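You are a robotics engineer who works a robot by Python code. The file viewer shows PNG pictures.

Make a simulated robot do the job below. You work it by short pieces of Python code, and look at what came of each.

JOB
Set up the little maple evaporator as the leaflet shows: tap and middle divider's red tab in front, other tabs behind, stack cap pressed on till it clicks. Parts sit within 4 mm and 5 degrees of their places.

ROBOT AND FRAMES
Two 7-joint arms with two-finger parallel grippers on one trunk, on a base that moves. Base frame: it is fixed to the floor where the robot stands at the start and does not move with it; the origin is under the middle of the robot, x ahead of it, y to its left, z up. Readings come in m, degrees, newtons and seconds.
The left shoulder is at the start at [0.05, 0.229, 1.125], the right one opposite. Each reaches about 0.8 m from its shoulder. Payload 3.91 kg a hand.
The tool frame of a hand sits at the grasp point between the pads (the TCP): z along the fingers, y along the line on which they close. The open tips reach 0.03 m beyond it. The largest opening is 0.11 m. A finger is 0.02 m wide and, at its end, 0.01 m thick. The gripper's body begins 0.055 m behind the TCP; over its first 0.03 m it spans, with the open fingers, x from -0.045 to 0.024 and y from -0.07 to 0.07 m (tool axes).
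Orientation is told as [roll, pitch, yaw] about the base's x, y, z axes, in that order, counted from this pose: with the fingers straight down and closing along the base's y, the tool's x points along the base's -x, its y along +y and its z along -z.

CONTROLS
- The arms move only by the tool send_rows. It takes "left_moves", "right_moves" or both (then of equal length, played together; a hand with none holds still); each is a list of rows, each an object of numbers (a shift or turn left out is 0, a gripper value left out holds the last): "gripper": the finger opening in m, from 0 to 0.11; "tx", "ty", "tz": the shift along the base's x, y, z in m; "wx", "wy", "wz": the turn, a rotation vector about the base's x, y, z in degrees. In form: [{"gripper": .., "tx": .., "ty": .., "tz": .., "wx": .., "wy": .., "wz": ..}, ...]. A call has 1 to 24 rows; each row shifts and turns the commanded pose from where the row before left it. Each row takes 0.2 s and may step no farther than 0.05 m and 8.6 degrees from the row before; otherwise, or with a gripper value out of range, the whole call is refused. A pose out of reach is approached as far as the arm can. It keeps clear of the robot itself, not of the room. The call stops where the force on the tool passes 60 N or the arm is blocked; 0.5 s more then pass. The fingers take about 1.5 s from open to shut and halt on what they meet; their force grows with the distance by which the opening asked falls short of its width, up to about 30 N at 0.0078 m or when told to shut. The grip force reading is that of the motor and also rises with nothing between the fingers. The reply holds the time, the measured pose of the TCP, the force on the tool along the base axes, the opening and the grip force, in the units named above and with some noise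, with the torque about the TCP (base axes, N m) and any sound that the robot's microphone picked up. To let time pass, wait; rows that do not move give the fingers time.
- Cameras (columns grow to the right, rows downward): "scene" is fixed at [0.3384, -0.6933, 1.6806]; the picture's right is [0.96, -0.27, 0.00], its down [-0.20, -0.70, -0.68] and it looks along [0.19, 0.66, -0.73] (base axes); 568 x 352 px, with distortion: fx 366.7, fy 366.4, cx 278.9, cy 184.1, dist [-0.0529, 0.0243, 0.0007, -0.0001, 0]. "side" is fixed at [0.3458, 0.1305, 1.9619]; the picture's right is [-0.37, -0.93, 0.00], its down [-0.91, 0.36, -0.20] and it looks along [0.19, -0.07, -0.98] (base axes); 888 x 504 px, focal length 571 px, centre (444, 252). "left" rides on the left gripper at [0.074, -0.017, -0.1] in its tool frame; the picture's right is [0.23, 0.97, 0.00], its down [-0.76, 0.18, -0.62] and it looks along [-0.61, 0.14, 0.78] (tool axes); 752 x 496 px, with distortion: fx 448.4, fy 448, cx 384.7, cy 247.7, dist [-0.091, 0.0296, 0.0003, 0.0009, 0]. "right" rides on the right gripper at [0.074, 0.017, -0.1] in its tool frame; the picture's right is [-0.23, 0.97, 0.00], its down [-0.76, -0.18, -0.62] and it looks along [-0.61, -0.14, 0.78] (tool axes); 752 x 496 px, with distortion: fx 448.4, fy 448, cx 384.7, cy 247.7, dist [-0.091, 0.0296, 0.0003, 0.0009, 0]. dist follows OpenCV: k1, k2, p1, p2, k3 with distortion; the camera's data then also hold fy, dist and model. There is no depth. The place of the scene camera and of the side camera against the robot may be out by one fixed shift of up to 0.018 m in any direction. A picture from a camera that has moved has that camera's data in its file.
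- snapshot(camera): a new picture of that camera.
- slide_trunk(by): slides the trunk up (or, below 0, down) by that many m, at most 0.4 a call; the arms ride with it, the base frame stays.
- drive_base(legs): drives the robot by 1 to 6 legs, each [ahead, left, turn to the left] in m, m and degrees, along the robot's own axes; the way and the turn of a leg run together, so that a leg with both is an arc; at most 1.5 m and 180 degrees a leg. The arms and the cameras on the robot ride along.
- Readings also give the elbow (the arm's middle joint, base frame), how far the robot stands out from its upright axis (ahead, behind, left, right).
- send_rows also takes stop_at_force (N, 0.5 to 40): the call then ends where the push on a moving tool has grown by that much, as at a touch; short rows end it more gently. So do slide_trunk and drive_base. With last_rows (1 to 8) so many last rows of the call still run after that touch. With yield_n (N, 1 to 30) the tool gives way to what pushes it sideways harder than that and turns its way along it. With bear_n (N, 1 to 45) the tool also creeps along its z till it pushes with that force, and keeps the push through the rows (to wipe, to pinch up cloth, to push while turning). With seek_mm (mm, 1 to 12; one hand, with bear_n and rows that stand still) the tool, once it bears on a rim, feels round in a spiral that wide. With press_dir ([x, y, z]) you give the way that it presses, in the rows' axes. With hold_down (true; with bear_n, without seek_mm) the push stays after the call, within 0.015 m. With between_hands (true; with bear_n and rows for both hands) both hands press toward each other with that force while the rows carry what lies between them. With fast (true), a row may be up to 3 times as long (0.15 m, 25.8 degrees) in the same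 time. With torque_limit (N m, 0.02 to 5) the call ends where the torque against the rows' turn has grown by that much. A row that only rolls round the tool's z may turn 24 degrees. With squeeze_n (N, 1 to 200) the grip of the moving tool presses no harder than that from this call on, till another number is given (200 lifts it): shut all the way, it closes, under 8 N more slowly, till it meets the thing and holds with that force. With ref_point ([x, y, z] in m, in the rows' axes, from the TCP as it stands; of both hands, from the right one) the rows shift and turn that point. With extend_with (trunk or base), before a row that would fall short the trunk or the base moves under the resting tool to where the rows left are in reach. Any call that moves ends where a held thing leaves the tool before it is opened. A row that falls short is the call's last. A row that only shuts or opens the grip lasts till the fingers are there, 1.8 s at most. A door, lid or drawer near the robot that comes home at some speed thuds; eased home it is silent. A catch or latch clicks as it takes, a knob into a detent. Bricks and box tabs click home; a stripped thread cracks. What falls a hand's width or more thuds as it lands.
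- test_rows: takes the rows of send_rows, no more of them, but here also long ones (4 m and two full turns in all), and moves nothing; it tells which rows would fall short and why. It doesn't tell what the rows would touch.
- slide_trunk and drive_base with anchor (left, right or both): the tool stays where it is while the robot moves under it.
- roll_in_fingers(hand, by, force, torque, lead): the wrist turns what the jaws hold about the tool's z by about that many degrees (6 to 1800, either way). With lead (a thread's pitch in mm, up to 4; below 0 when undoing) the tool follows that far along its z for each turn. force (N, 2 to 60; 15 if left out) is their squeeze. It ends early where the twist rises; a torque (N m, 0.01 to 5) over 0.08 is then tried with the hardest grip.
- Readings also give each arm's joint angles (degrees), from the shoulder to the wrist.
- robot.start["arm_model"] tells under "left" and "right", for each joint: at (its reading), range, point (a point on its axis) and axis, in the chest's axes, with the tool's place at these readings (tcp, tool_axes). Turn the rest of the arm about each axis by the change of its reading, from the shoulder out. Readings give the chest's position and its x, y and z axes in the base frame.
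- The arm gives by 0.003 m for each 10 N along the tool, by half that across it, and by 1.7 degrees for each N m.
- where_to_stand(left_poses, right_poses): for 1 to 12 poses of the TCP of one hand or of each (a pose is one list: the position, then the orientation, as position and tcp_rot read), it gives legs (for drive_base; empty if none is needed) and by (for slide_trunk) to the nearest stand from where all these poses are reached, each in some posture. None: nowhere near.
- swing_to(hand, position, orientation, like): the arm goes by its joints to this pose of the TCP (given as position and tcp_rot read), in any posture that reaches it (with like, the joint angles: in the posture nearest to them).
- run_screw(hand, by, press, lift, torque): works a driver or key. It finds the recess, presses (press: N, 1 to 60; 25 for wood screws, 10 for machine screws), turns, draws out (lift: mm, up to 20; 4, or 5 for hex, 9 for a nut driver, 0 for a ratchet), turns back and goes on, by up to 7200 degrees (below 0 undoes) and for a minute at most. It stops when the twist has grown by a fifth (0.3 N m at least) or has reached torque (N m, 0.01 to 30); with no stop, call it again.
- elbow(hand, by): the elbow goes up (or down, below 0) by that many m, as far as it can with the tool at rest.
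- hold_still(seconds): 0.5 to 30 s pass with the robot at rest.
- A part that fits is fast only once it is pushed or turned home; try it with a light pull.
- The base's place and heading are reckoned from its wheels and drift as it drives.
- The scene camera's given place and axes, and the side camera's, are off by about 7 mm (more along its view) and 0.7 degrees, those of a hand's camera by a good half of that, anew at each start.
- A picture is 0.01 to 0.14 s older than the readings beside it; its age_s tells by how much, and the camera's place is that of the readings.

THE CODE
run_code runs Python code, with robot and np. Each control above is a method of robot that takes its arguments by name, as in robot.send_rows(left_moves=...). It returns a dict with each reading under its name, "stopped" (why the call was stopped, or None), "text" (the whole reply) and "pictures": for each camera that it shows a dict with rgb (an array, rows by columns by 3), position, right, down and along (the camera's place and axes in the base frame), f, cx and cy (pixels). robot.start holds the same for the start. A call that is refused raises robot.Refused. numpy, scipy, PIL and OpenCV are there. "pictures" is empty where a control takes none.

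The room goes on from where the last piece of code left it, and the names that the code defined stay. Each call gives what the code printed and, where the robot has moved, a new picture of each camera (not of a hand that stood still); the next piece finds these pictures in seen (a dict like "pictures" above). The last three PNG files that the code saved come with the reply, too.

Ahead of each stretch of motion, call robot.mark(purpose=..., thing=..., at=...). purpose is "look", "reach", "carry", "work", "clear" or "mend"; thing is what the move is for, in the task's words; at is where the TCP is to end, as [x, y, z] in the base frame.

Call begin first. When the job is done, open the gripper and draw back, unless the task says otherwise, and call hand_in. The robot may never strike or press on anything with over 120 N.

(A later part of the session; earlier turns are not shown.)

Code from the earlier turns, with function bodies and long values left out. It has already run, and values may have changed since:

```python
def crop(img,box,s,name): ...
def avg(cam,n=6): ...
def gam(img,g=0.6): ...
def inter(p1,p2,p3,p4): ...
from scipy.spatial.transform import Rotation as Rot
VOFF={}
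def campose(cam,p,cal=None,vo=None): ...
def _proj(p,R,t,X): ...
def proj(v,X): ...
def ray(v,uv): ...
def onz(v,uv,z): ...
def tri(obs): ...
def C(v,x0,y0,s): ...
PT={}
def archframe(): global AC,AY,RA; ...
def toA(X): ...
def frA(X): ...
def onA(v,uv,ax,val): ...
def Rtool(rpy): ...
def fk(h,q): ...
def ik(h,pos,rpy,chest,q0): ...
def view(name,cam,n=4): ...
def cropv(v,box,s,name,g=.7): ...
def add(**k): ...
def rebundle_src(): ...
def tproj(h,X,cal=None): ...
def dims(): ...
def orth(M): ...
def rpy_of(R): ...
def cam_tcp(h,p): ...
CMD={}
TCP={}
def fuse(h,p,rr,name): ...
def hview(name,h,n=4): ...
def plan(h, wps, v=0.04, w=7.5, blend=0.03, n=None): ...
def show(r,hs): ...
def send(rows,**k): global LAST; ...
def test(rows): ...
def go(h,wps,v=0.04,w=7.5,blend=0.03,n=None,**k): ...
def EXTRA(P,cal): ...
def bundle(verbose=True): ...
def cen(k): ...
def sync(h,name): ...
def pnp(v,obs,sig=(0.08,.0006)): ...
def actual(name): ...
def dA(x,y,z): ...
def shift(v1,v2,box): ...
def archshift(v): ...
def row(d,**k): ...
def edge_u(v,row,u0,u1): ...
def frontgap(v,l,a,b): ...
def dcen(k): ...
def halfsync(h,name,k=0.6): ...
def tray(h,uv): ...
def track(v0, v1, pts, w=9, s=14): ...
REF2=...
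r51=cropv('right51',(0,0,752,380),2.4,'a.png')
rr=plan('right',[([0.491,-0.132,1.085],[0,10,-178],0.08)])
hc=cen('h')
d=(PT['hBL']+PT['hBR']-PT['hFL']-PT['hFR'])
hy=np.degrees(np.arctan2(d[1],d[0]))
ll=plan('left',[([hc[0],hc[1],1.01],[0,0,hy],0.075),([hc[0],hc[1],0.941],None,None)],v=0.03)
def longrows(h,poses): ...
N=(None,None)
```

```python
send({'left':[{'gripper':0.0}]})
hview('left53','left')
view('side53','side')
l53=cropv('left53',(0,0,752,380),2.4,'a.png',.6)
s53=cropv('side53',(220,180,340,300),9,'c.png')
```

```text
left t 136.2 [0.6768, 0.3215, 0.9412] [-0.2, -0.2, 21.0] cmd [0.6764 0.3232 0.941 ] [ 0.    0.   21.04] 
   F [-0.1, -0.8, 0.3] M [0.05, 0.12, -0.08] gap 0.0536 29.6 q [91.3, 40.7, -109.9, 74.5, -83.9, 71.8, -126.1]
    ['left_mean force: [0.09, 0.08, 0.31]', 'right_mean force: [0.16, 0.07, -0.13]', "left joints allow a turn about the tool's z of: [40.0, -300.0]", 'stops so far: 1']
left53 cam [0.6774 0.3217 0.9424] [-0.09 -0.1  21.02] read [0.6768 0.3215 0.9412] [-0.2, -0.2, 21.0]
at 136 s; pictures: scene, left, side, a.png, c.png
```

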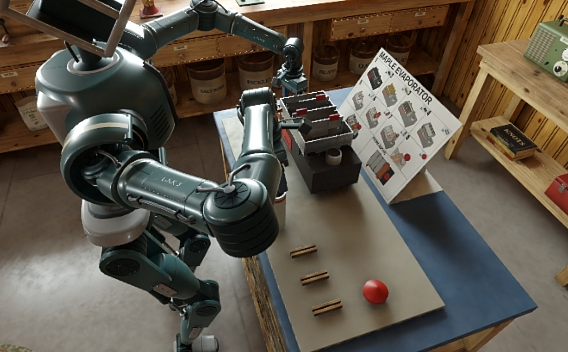

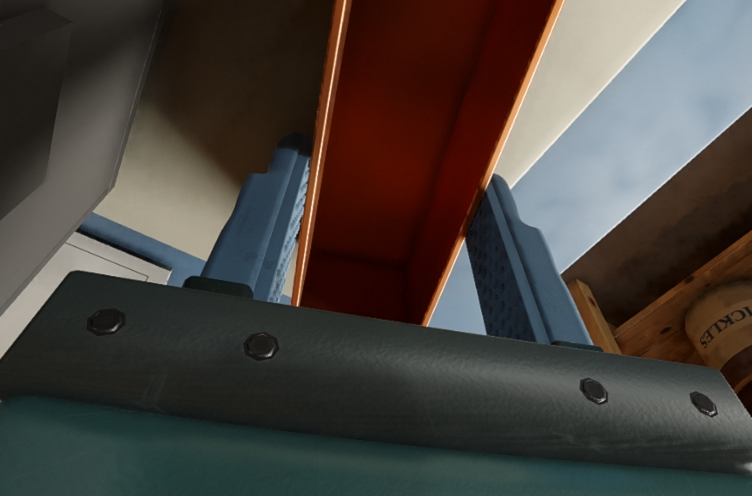

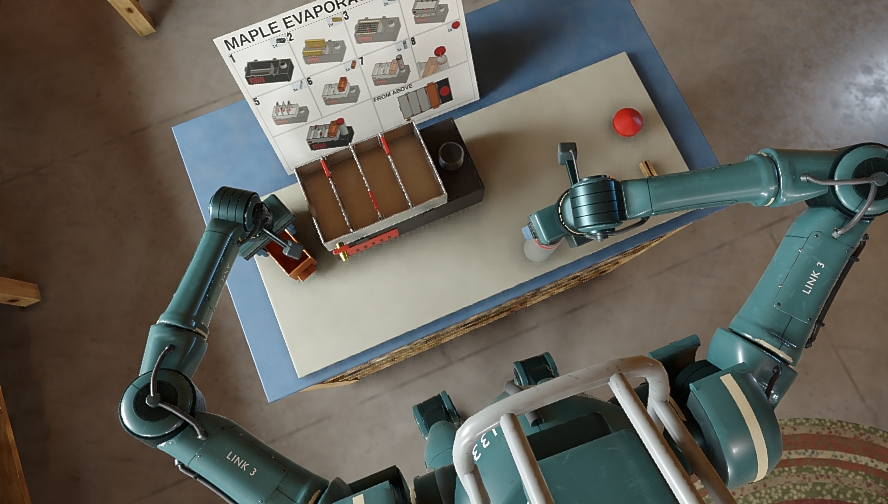

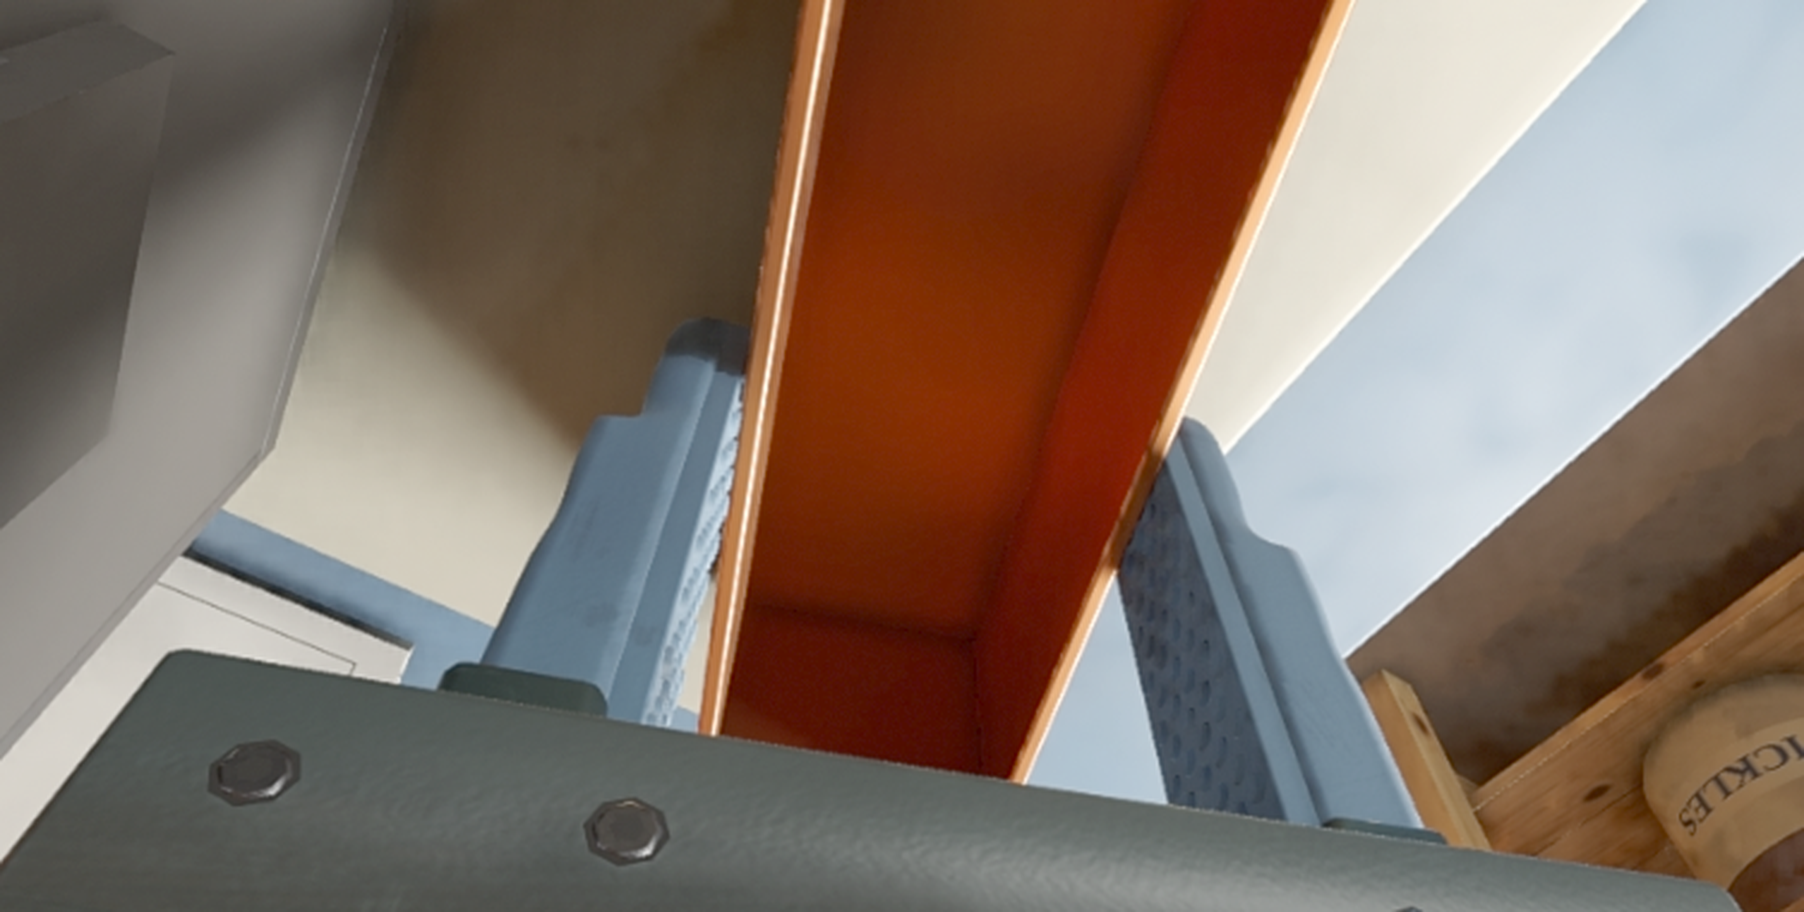

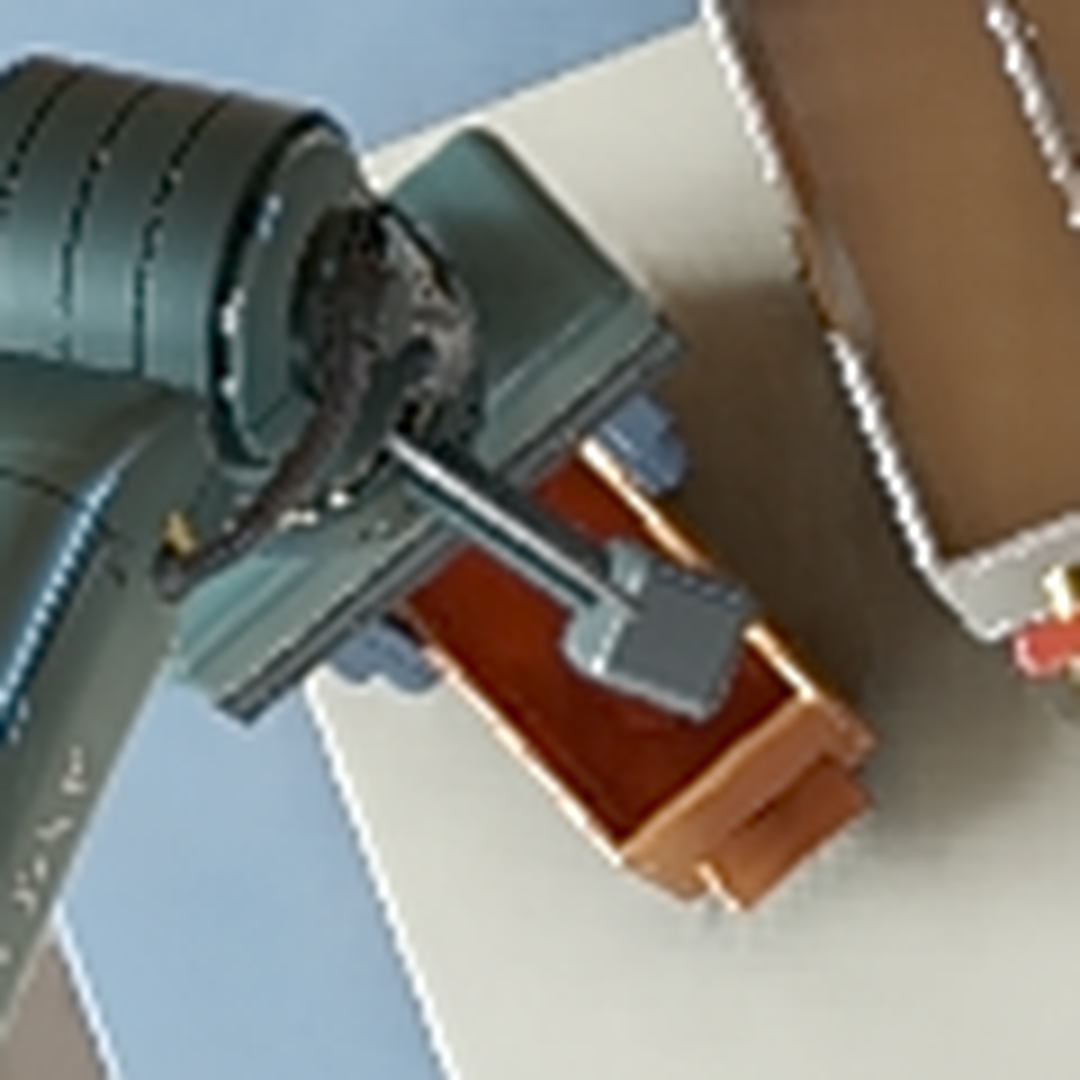

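```python
p,R=TCP['left53']
for uv in [(799,5),(702,725),(1352,5),(1030,778)]:
    print(R.T@(onz(*l53(*uv),0.925)-p))
print('floor corner',R.T@(onz(*l53(975,640),0.874)-p))
HV=R.T@(hc-p);print(HV)
tgt=frA([0.0011,-0.045,1.125]);print(tgt)
robot.mark(purpose="carry",thing="preheater",at=[float(tgt[0]),float(tgt[1]),1.072])
go('left',[([hc[0],hc[1],1.145],[0,0,16],None),([tgt[0],tgt[1]+0.03,1.145],[0,0,1.55],None),(tgt,[0,0,1.55],None)],v=0.035,blend=0.03)
hview('left54','left')
view('side54','side');view('scene54','scene')
l54=cropv('left54',(0,0,752,380),2.4,'a.png',.7)
s54=cropv('side54',(360,100,480,230),9,'b.png')
c54=cropv('scene54',(275,80,365,170),12,'c.png')
```

```text
[ 0.052  -0.0273  0.0167]
[-0.0521 -0.0262  0.017 ]
[0.065  0.0266 0.0166]
[-0.0523  0.0274  0.0169]
floor corner [-0.0678  0.0242  0.0679]
[0.0001 0.0018 0.0168]
[0.6872 0.0396 1.125 ]
left t 140.1 [0.6874, 0.04, 1.1229] [-0.3, 0.1, 1.6] cmd [0.6872 0.0396 1.125 ] [0.   0.   1.55] 
   F [0.0, -0.1, -2.4] M [-0.01, 0.02, 0.01] gap 0.0536 29.5 q [104.6, 0.7, -99.7, 51.0, -72.5, 91.8, -129.0]
    ["left joints allow a turn about the tool's z of: [40.0, -310.0]", 'stops so far: 1']
left54 cam [0.6878 0.0401 1.1243] [-0.31  0.14  1.45] read [0.6874 0.04   1.1229] [-0.3, 0.1, 1.6]
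at 140 s; pictures: scene, left, side, a.png, b.png, c.png
```

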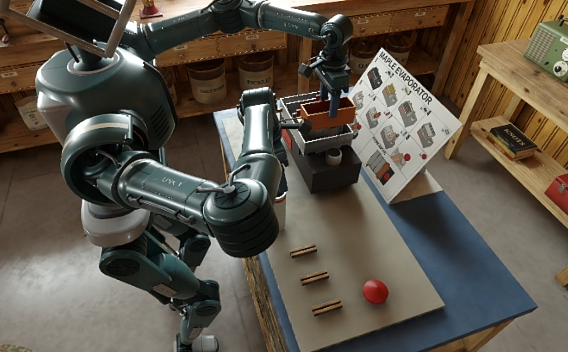

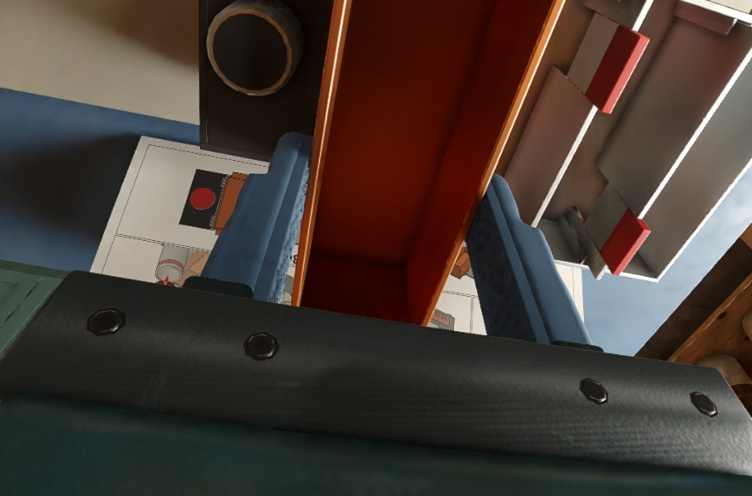

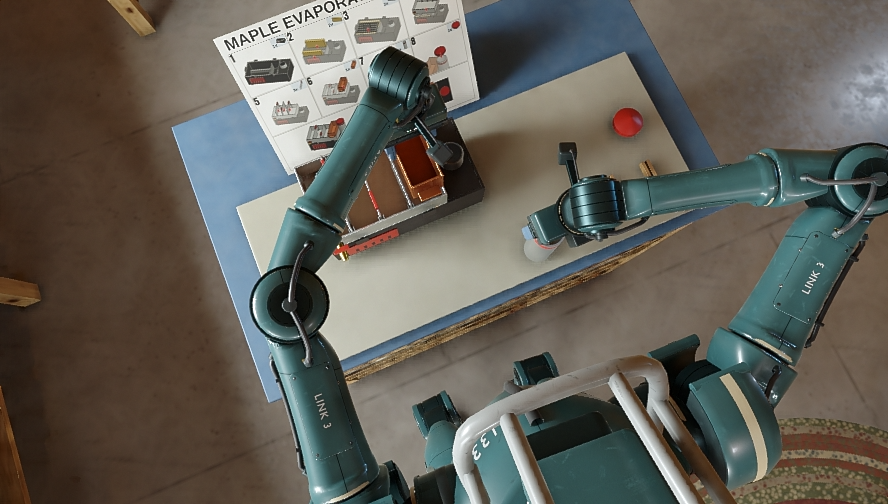

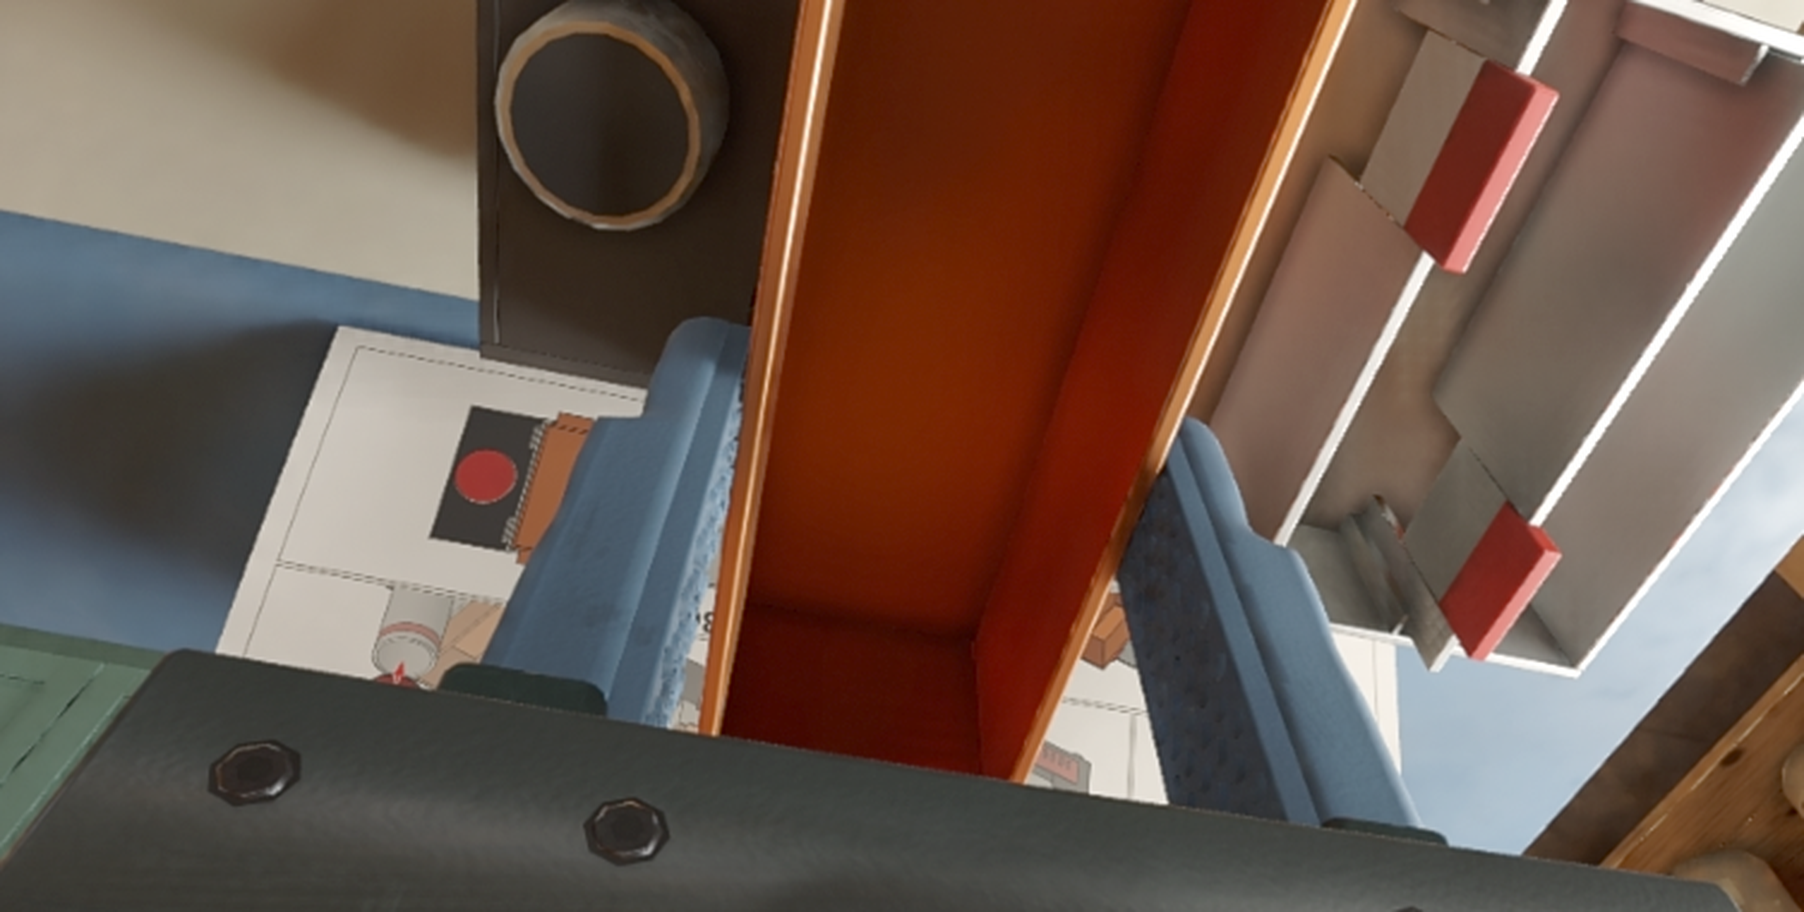

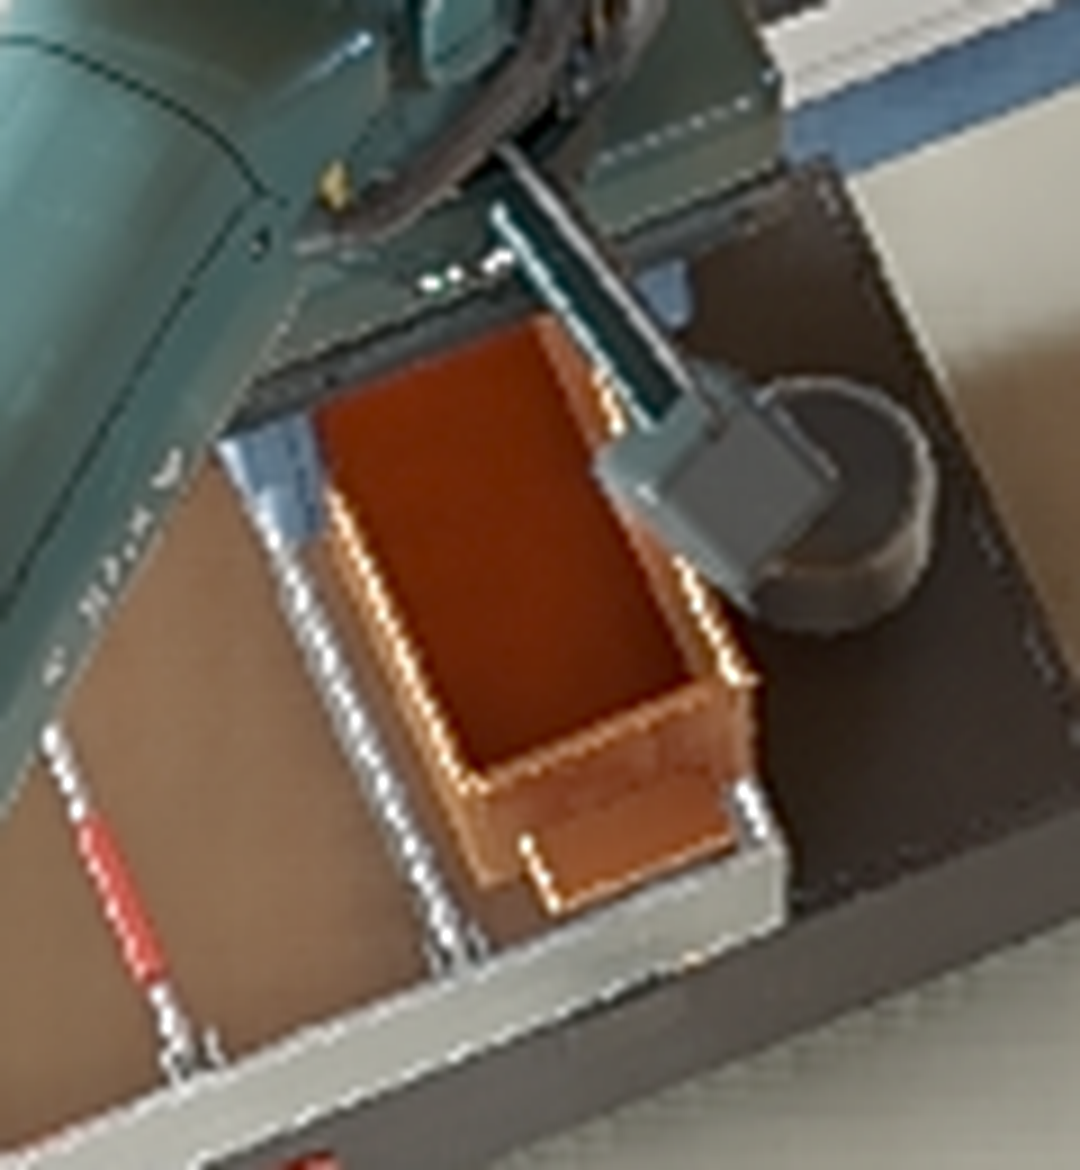

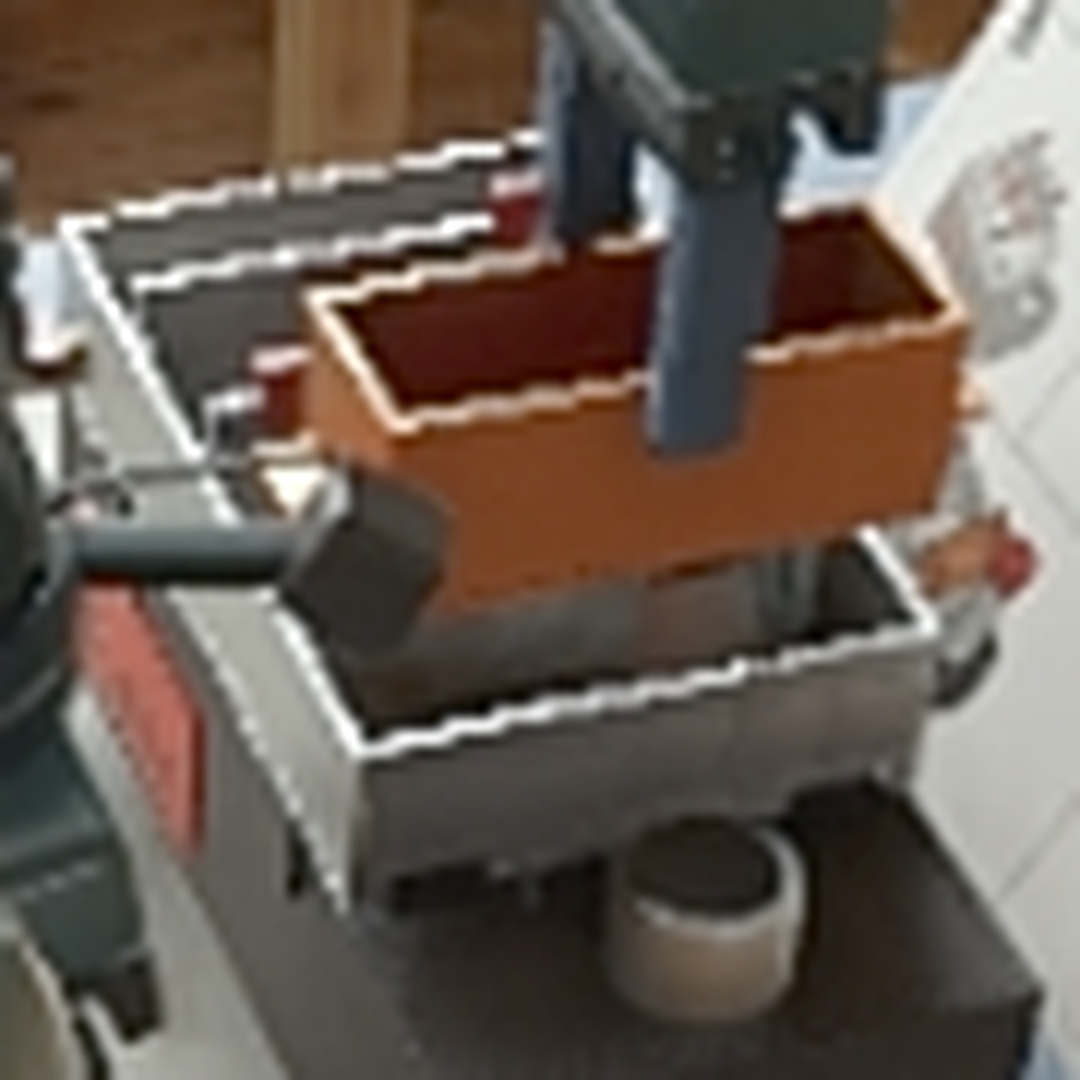

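```python
for k in PT:
    u=proj('left54',PT[k])[0]*2.4
    if 0<u[0]<1804 and 0<u[1]<900: print(k,toA(PT[k]),u)
print(proj('left54',REF2[0])*2.4)
for n,o in dict(FL=[s54(470,793),c54(303,290)],FR=[s54(752,685),c54(395,432)],panFR=[s54(784,846),c54(358,754)]).items():
    X=tri(o);print(n,toA(X),[np.round(proj(v,X)[0]-uv,2) for v,uv in o])
p,R=TCP['left54']
for sx in(-1,1):
  for sy in(-1,1):
    X=p+R@np.array([sx*.07,sy*.027-sx*0.0006,0.0168]);print(toA(X),(proj('side54',X)-[360,100])*9,(proj('scene54',X)-[275,80])*12)
```

```text
aBL [0.0745 0.1494 0.9705] [1504.6362  564.9949]
aBR [ 0.0739 -0.1493  0.9704] [483.5954 356.1379]
hBR [0.0726 0.2376 0.9251] [1669.2017  529.3742]
pBL [ 0.0998 -0.2023  0.9205] [367.0881 326.5755]
matBL [0.1088 0.2996 0.87  ] [1668.2996  550.7693]
rBfR [ 0.0363 -0.0062  0.9119] [1032.7525  253.6024]
rBbR [ 0.0484 -0.0062  0.91  ] [1021.4722  288.2156]
rBfL [0.0354 0.1434 0.9127] [1477.6401  359.8396]
rBbL [0.049  0.1447 0.908 ] [1454.6677  390.3563]
k1FL [0.0489 0.1418 0.9628] [1517.6003  476.664 ]
tB1 [0.0793 0.0779 0.9831] [1294.795   558.5871]
tB2 [0.0802 0.1027 0.9819] [1370.6422  574.2906]
PBL [0.0748 0.1493 1.0211] [1581.2566  679.6511]
PBR [ 0.0745 -0.0757  1.0215] [732.6259 519.3134]
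S1B [0.0724 0.0967 1.0208] [1412.3249  638.7375]
[[1578.7129  673.4452]]
FL [-0.0697 -0.0183  1.1116] [array([0.04, 0.14]), array([ 0.08, -0.03])]
FR [-0.0686 -0.071   1.1091] [array([-0.16, -0.66]), array([-0.38,  0.14])]
panFR [-0.0731 -0.0755  1.022 ] [array([-0.02, -0.06]), array([-0.04,  0.01])]
[ 0.0714 -0.0711  1.1068] [[444.174   -2.9889]] [[972.9626 329.7268]]
[ 0.0715 -0.0171  1.1065] [[163.419  108.0108]] [[871.0693 199.678 ]]
[-0.0686 -0.0722  1.1071] [[756.9254 679.9609]] [[392.1152 444.2304]]
[-0.0685 -0.0182  1.1068] [[469.0531 797.2769]] [[307.6098 306.0988]]
at 140 s; pictures: none, as the robot has not moved
```

```python
pnp('left54',[(REF2[0],l54(1577,667)),('aBR',l54(481,357))],sig=(0.1,0.001));p,R=actual('left54');print(toA(p),rpy_of(R))
r=go('left',[(CMD['left'][0]+dA(-0.0002,0,-0.029),[0.2,0,1.1],None)],v=0.005,stop_at_force=4)
hview('left55','left')
REF3=[REF2[0],PT['aBR'],onz(*l54(1462,271),1.045),onz(*l54(339,326),0.862)]
p,R=track('left54','left55',REF3)
view('side55','side');view('scene55','scene')
for sx in(-1,1):
  for sy in(-1,1):
    X=p+R@np.array([sx*.07,sy*.027-sx*0.0006,0.0708]);print(toA(X))
l55=cropv('left55',(0,0,752,380),2.4,'a.png',.7)
s55=cropv('side55',(360,100,480,230),9,'b.png')
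c55=cropv('scene55',(275,80,365,170),12,'c.png')
```

```text
pnp [ 0.12  0.01 -0.13] [0.1 0.5 0.5] [-0.1  0.8  0.2 -0.7]
[ 0.0017 -0.0441  1.1242] [-0.1794  0.1248  1.3925]
left t 142.2 [0.6886, 0.0395, 1.0945] [0.0, 0.0, 1.4] cmd [0.687  0.0396 1.096 ] [0.2 0.  1.1] 
   F [-0.2, -1.1, -1.9] M [0.02, -0.02, -0.01] gap 0.0536 29.6 q [102.1, 0.9, -100.8, 52.2, -74.0, 89.3, -128.5]
    ["left joints allow a turn about the tool's z of: [40.0, -310.0]", 'stops so far: 1']
left55 cam [0.6883 0.0383 1.0964] [0.21 0.19 1.3 ] read [0.6886 0.0395 1.0945] [0.0, 0.0, 1.4]
  track [-0.75 -2.  ] 0.99
  track [-14.    13.75] 0.89
  track [-3.   -2.75] 0.93
  track [-0.75  0.75] 0.99
pnp [ 0.25  0.11 -0.59] [-0.2  3.8 -3.6] [ 0.7  2.8  5.7 -9.1 -1.3  2.3 -5.3  3.8]
tcp A [ 0.0022 -0.0422  1.0918] [0.36 0.2  0.76]
[ 0.0716 -0.0691  1.0206]
[ 0.0723 -0.0151  1.0209]
[-0.0684 -0.0684  1.0211]
[-0.0677 -0.0144  1.0214]
at 142 s; pictures: scene, left, side, a.png, b.png, c.png
```

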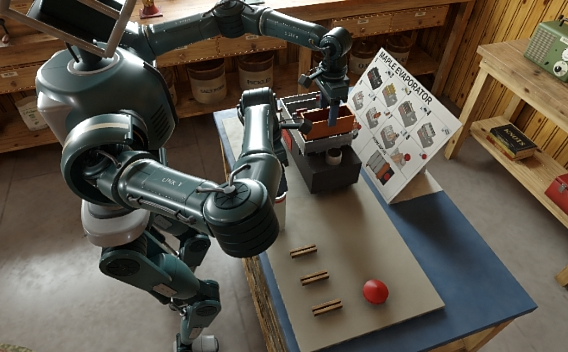

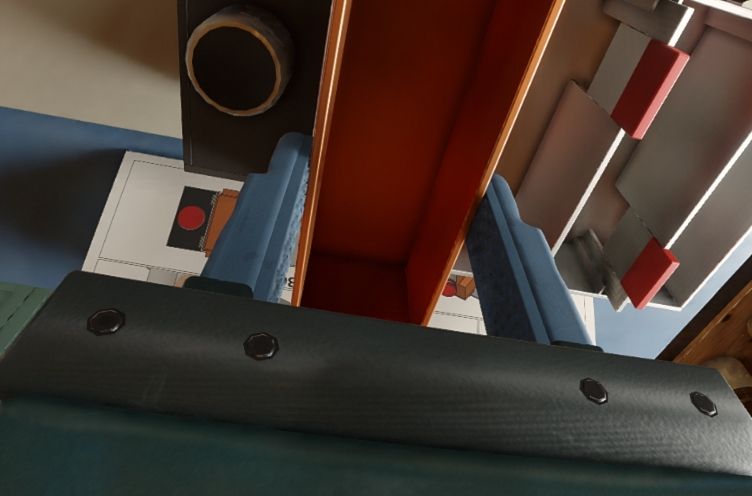

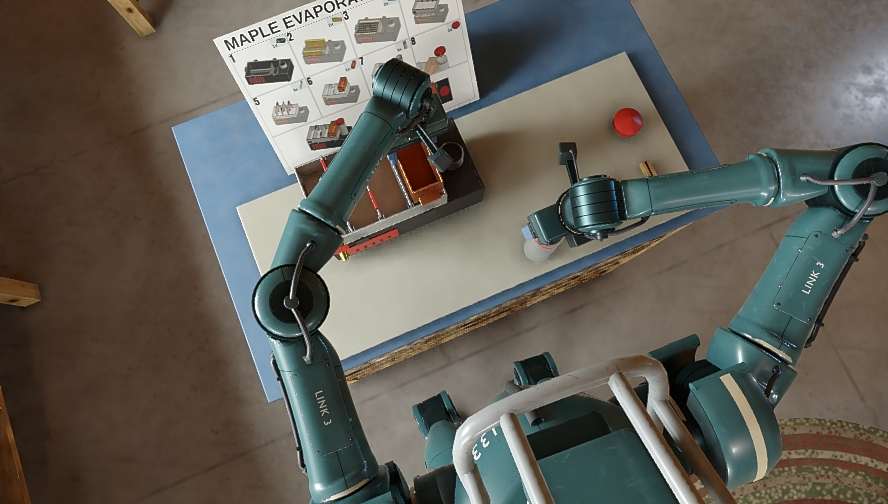

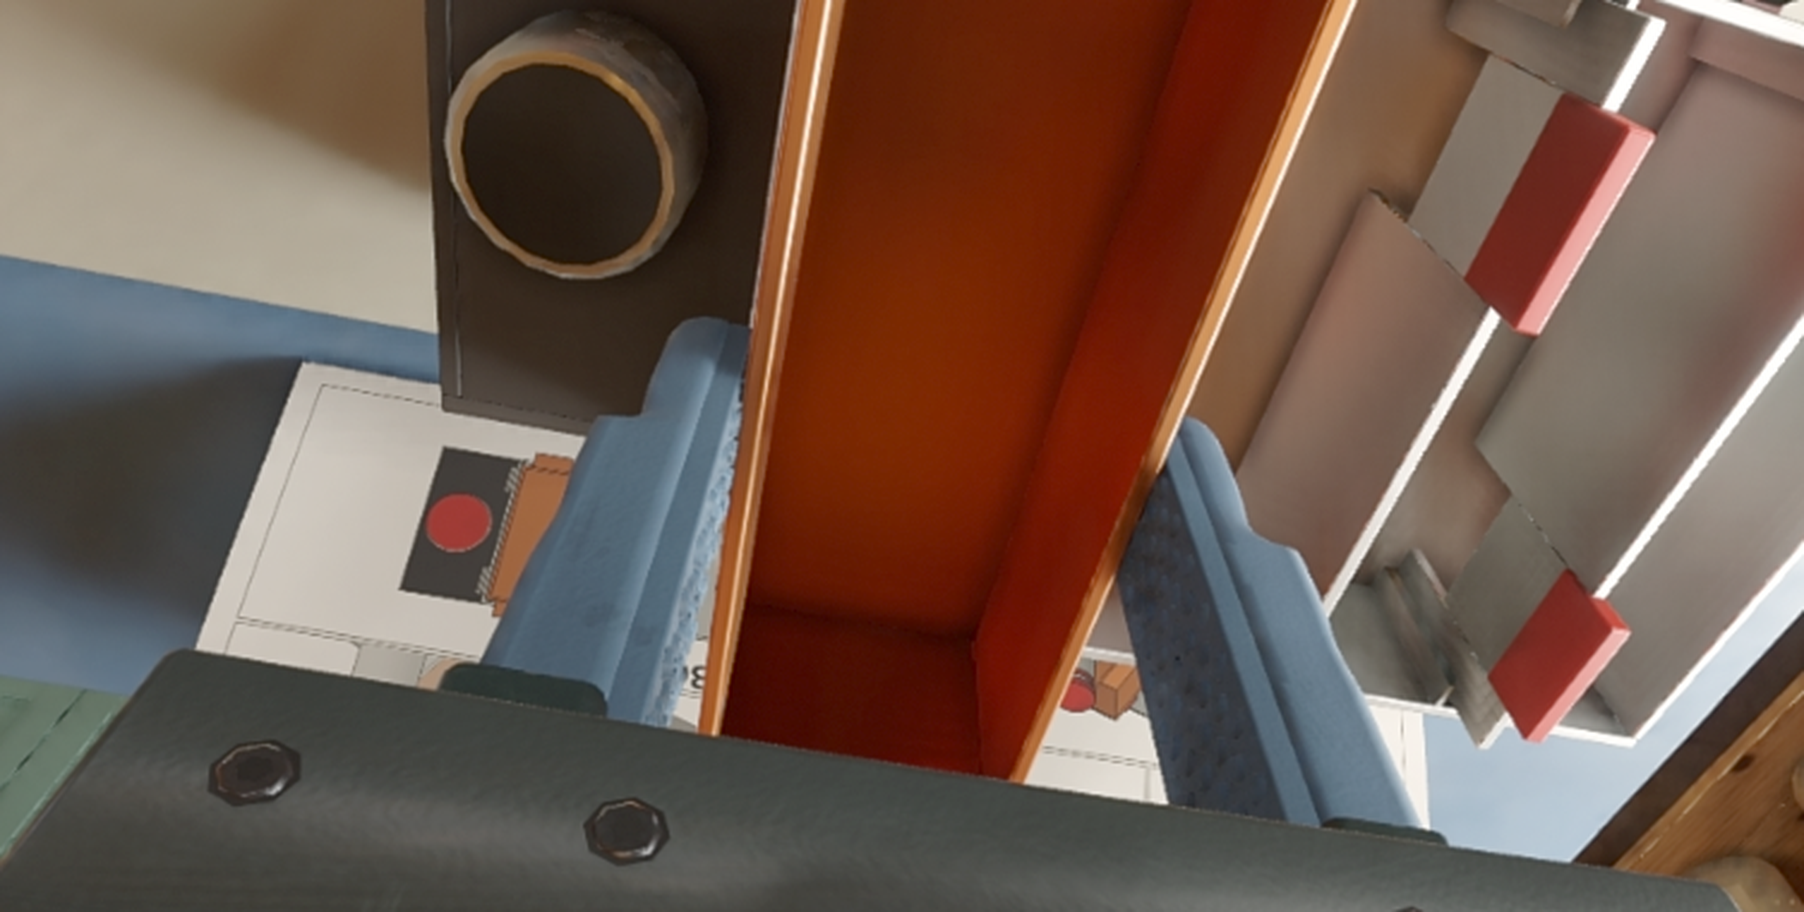

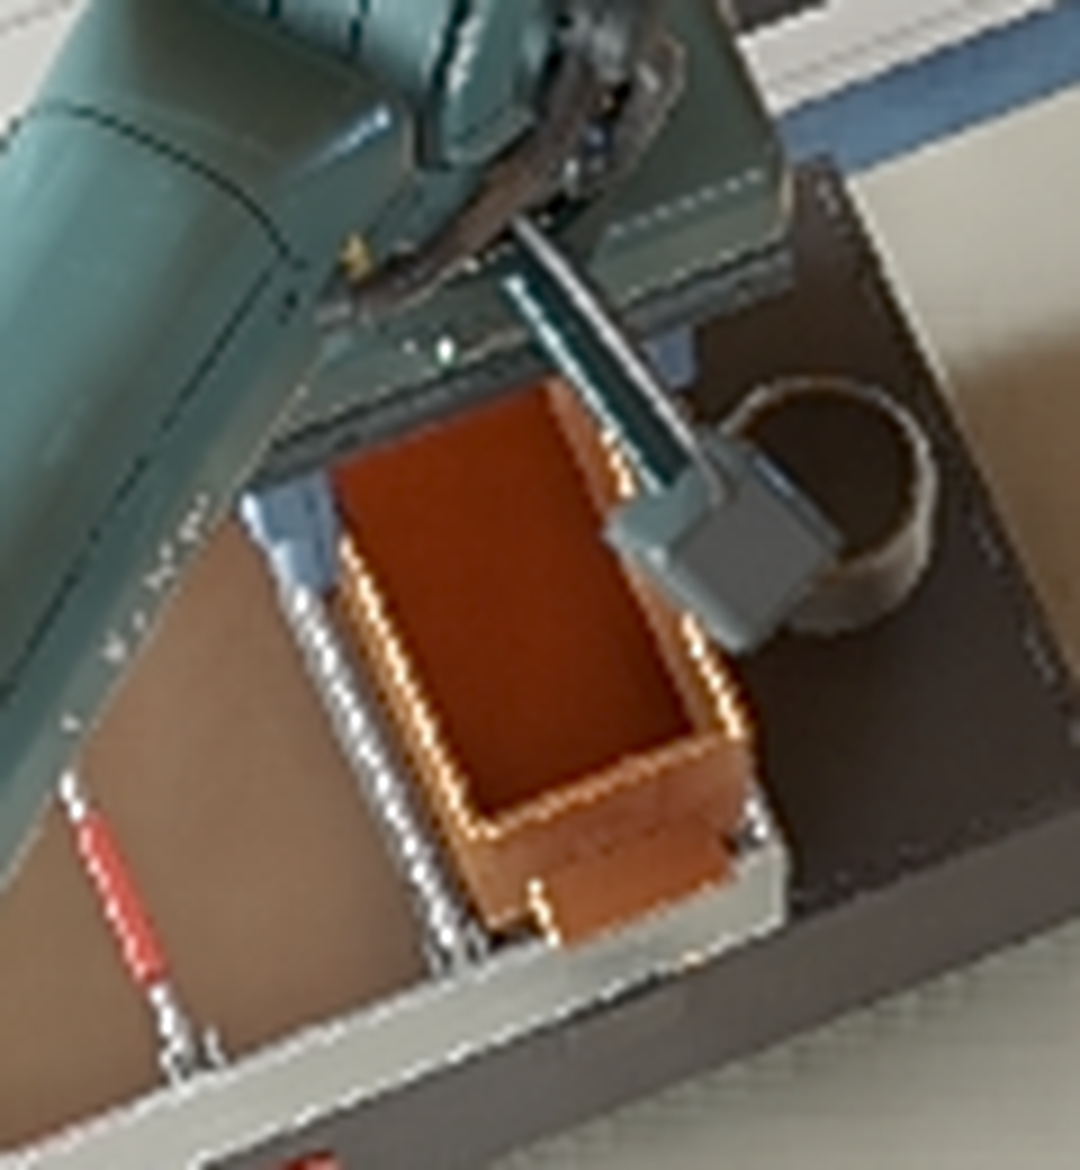

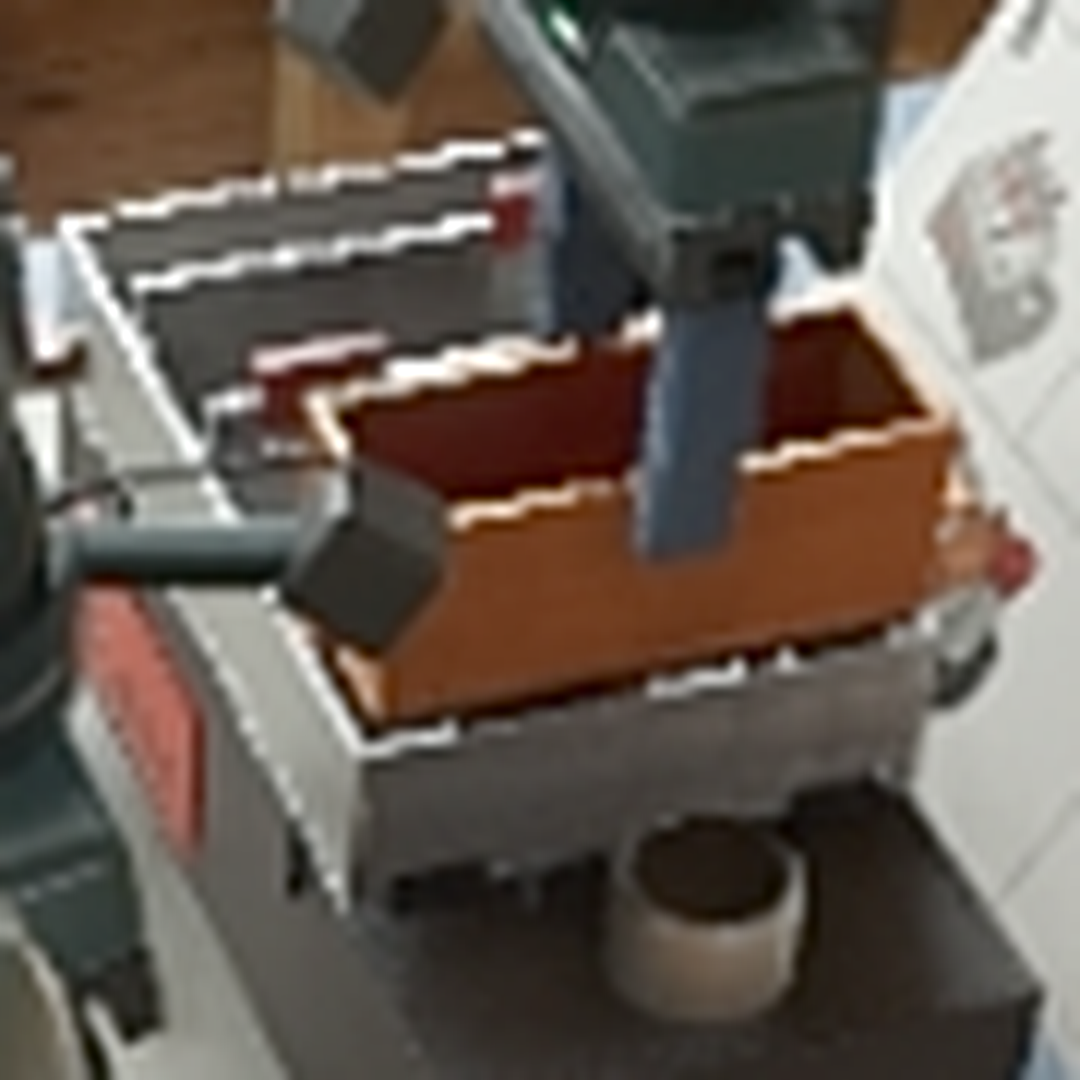

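```python
VOFF.pop('left55')
pnp('left55',[(REF2[0],l55(1633,738)),('aBR',l55(443,410)),(REF3[3],l55(304,362))],sig=(0.1,0.001));p,R=actual('left55');print(toA(p),rpy_of(R))
for sx in(-1,1):
  for sy in(-1,1):
    for z in(0.0168,0.0708):
      X=p+R@np.array([sx*.07,sy*.027-sx*0.0006,z]);print(toA(X),((proj('side55',X)-[360,100])*9).round(),((proj('scene55',X)-[275,80])*12).round())
print(toA(tri([s55(478,838),c55(303,398)])))
print('rib', toA(onz(*r51(914,70),1.02)),toA(onz(*r51(916,40),1.02)), 'wall',toA(onz(*r51(1312,695),1.02)),toA(onz(*r51(1236,10),1.02)))
```

```text
pnp [ 0.09  0.01 -0.15] [-0.1  0.6  0.3] [-0.1  0.7  0.6 -0.7 -0.5  0. ]
[ 0.0022 -0.0452  1.0958] [0.1896 0.1084 1.2053]
[ 0.0721 -0.0719  1.0788] [[457.  63.]] [[959. 432.]]
[ 0.072  -0.0717  1.0248] [[473. 190.]] [[924. 616.]]
[ 0.0724 -0.0179  1.0789] [[184. 169.]] [[861. 299.]]
[ 0.0723 -0.0177  1.0249] [[214. 291.]] [[831. 481.]]
[-0.068  -0.0723  1.079 ] [[757. 730.]] [[388. 546.]]
[-0.0681 -0.0721  1.025 ] [[757. 824.]] [[374. 731.]]
[-0.0676 -0.0183  1.0792] [[477. 841.]] [[306. 405.]]
[-0.0677 -0.0181  1.0252] [[492. 930.]] [[296. 589.]]
[-0.0683 -0.0185  1.0817]
rib [ 0.0676 -0.0121  1.02  ] [ 0.0726 -0.0135  1.02  ] wall [-0.0685 -0.0696  1.02  ] [ 0.0656 -0.0704  1.02  ]
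at 142 s; pictures: none, as the robot has not moved
```

```python
p0=CMD['left'][0].copy()
r=go('left',[(p0+dA(-0.0008,0,-0.003),None,None),(p0+dA(-0.0008,0,-0.0255),None,None)],v=0.003,blend=0.002,stop_at_force=3.5)
print(r['stopped'])
hview('left56','left')
view('side56','side');view('scene56','scene')
l56=cropv('left56',(0,0,752,380),2.4,'a.png',.7)
s56=cropv('side56',(360,100,480,230),9,'b.png')
c56=cropv('scene56',(275,80,365,170),12,'c.png')
```

```text
left t 145.0 [0.6876, 0.042, 1.0733] [0.1, -0.1, 1.2] cmd [0.6876 0.042  1.0733] [ 0.1 -0.1  1.2] 
   F [0.1, -0.5, -1.9] M [-0.01, -0.07, 0.0] gap 0.0536 29.9 q [100.2, 1.6, -101.6, 53.7, -75.2, 87.1, -127.8]
    ["left joints allow a turn about the tool's z of: [40.0, -310.0]", 'stops so far: 1', "stopped in row 11 (left hand): the force on the tool changed by as much as was asked; the commanded pose now lies on the row's line, as far along as the tool got"]
stopped in row 11 (left hand): the force on the tool changed by as much as was asked; the commanded pose now lies on the row's line, as far along as the tool got
left56 cam [0.6883 0.0409 1.0743] [ 0.08 -0.01  1.29] read [0.6876 0.042  1.0733] [0.1, -0.1, 1.2]
at 145 s; pictures: scene, left, side, a.png, b.png, c.png
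```

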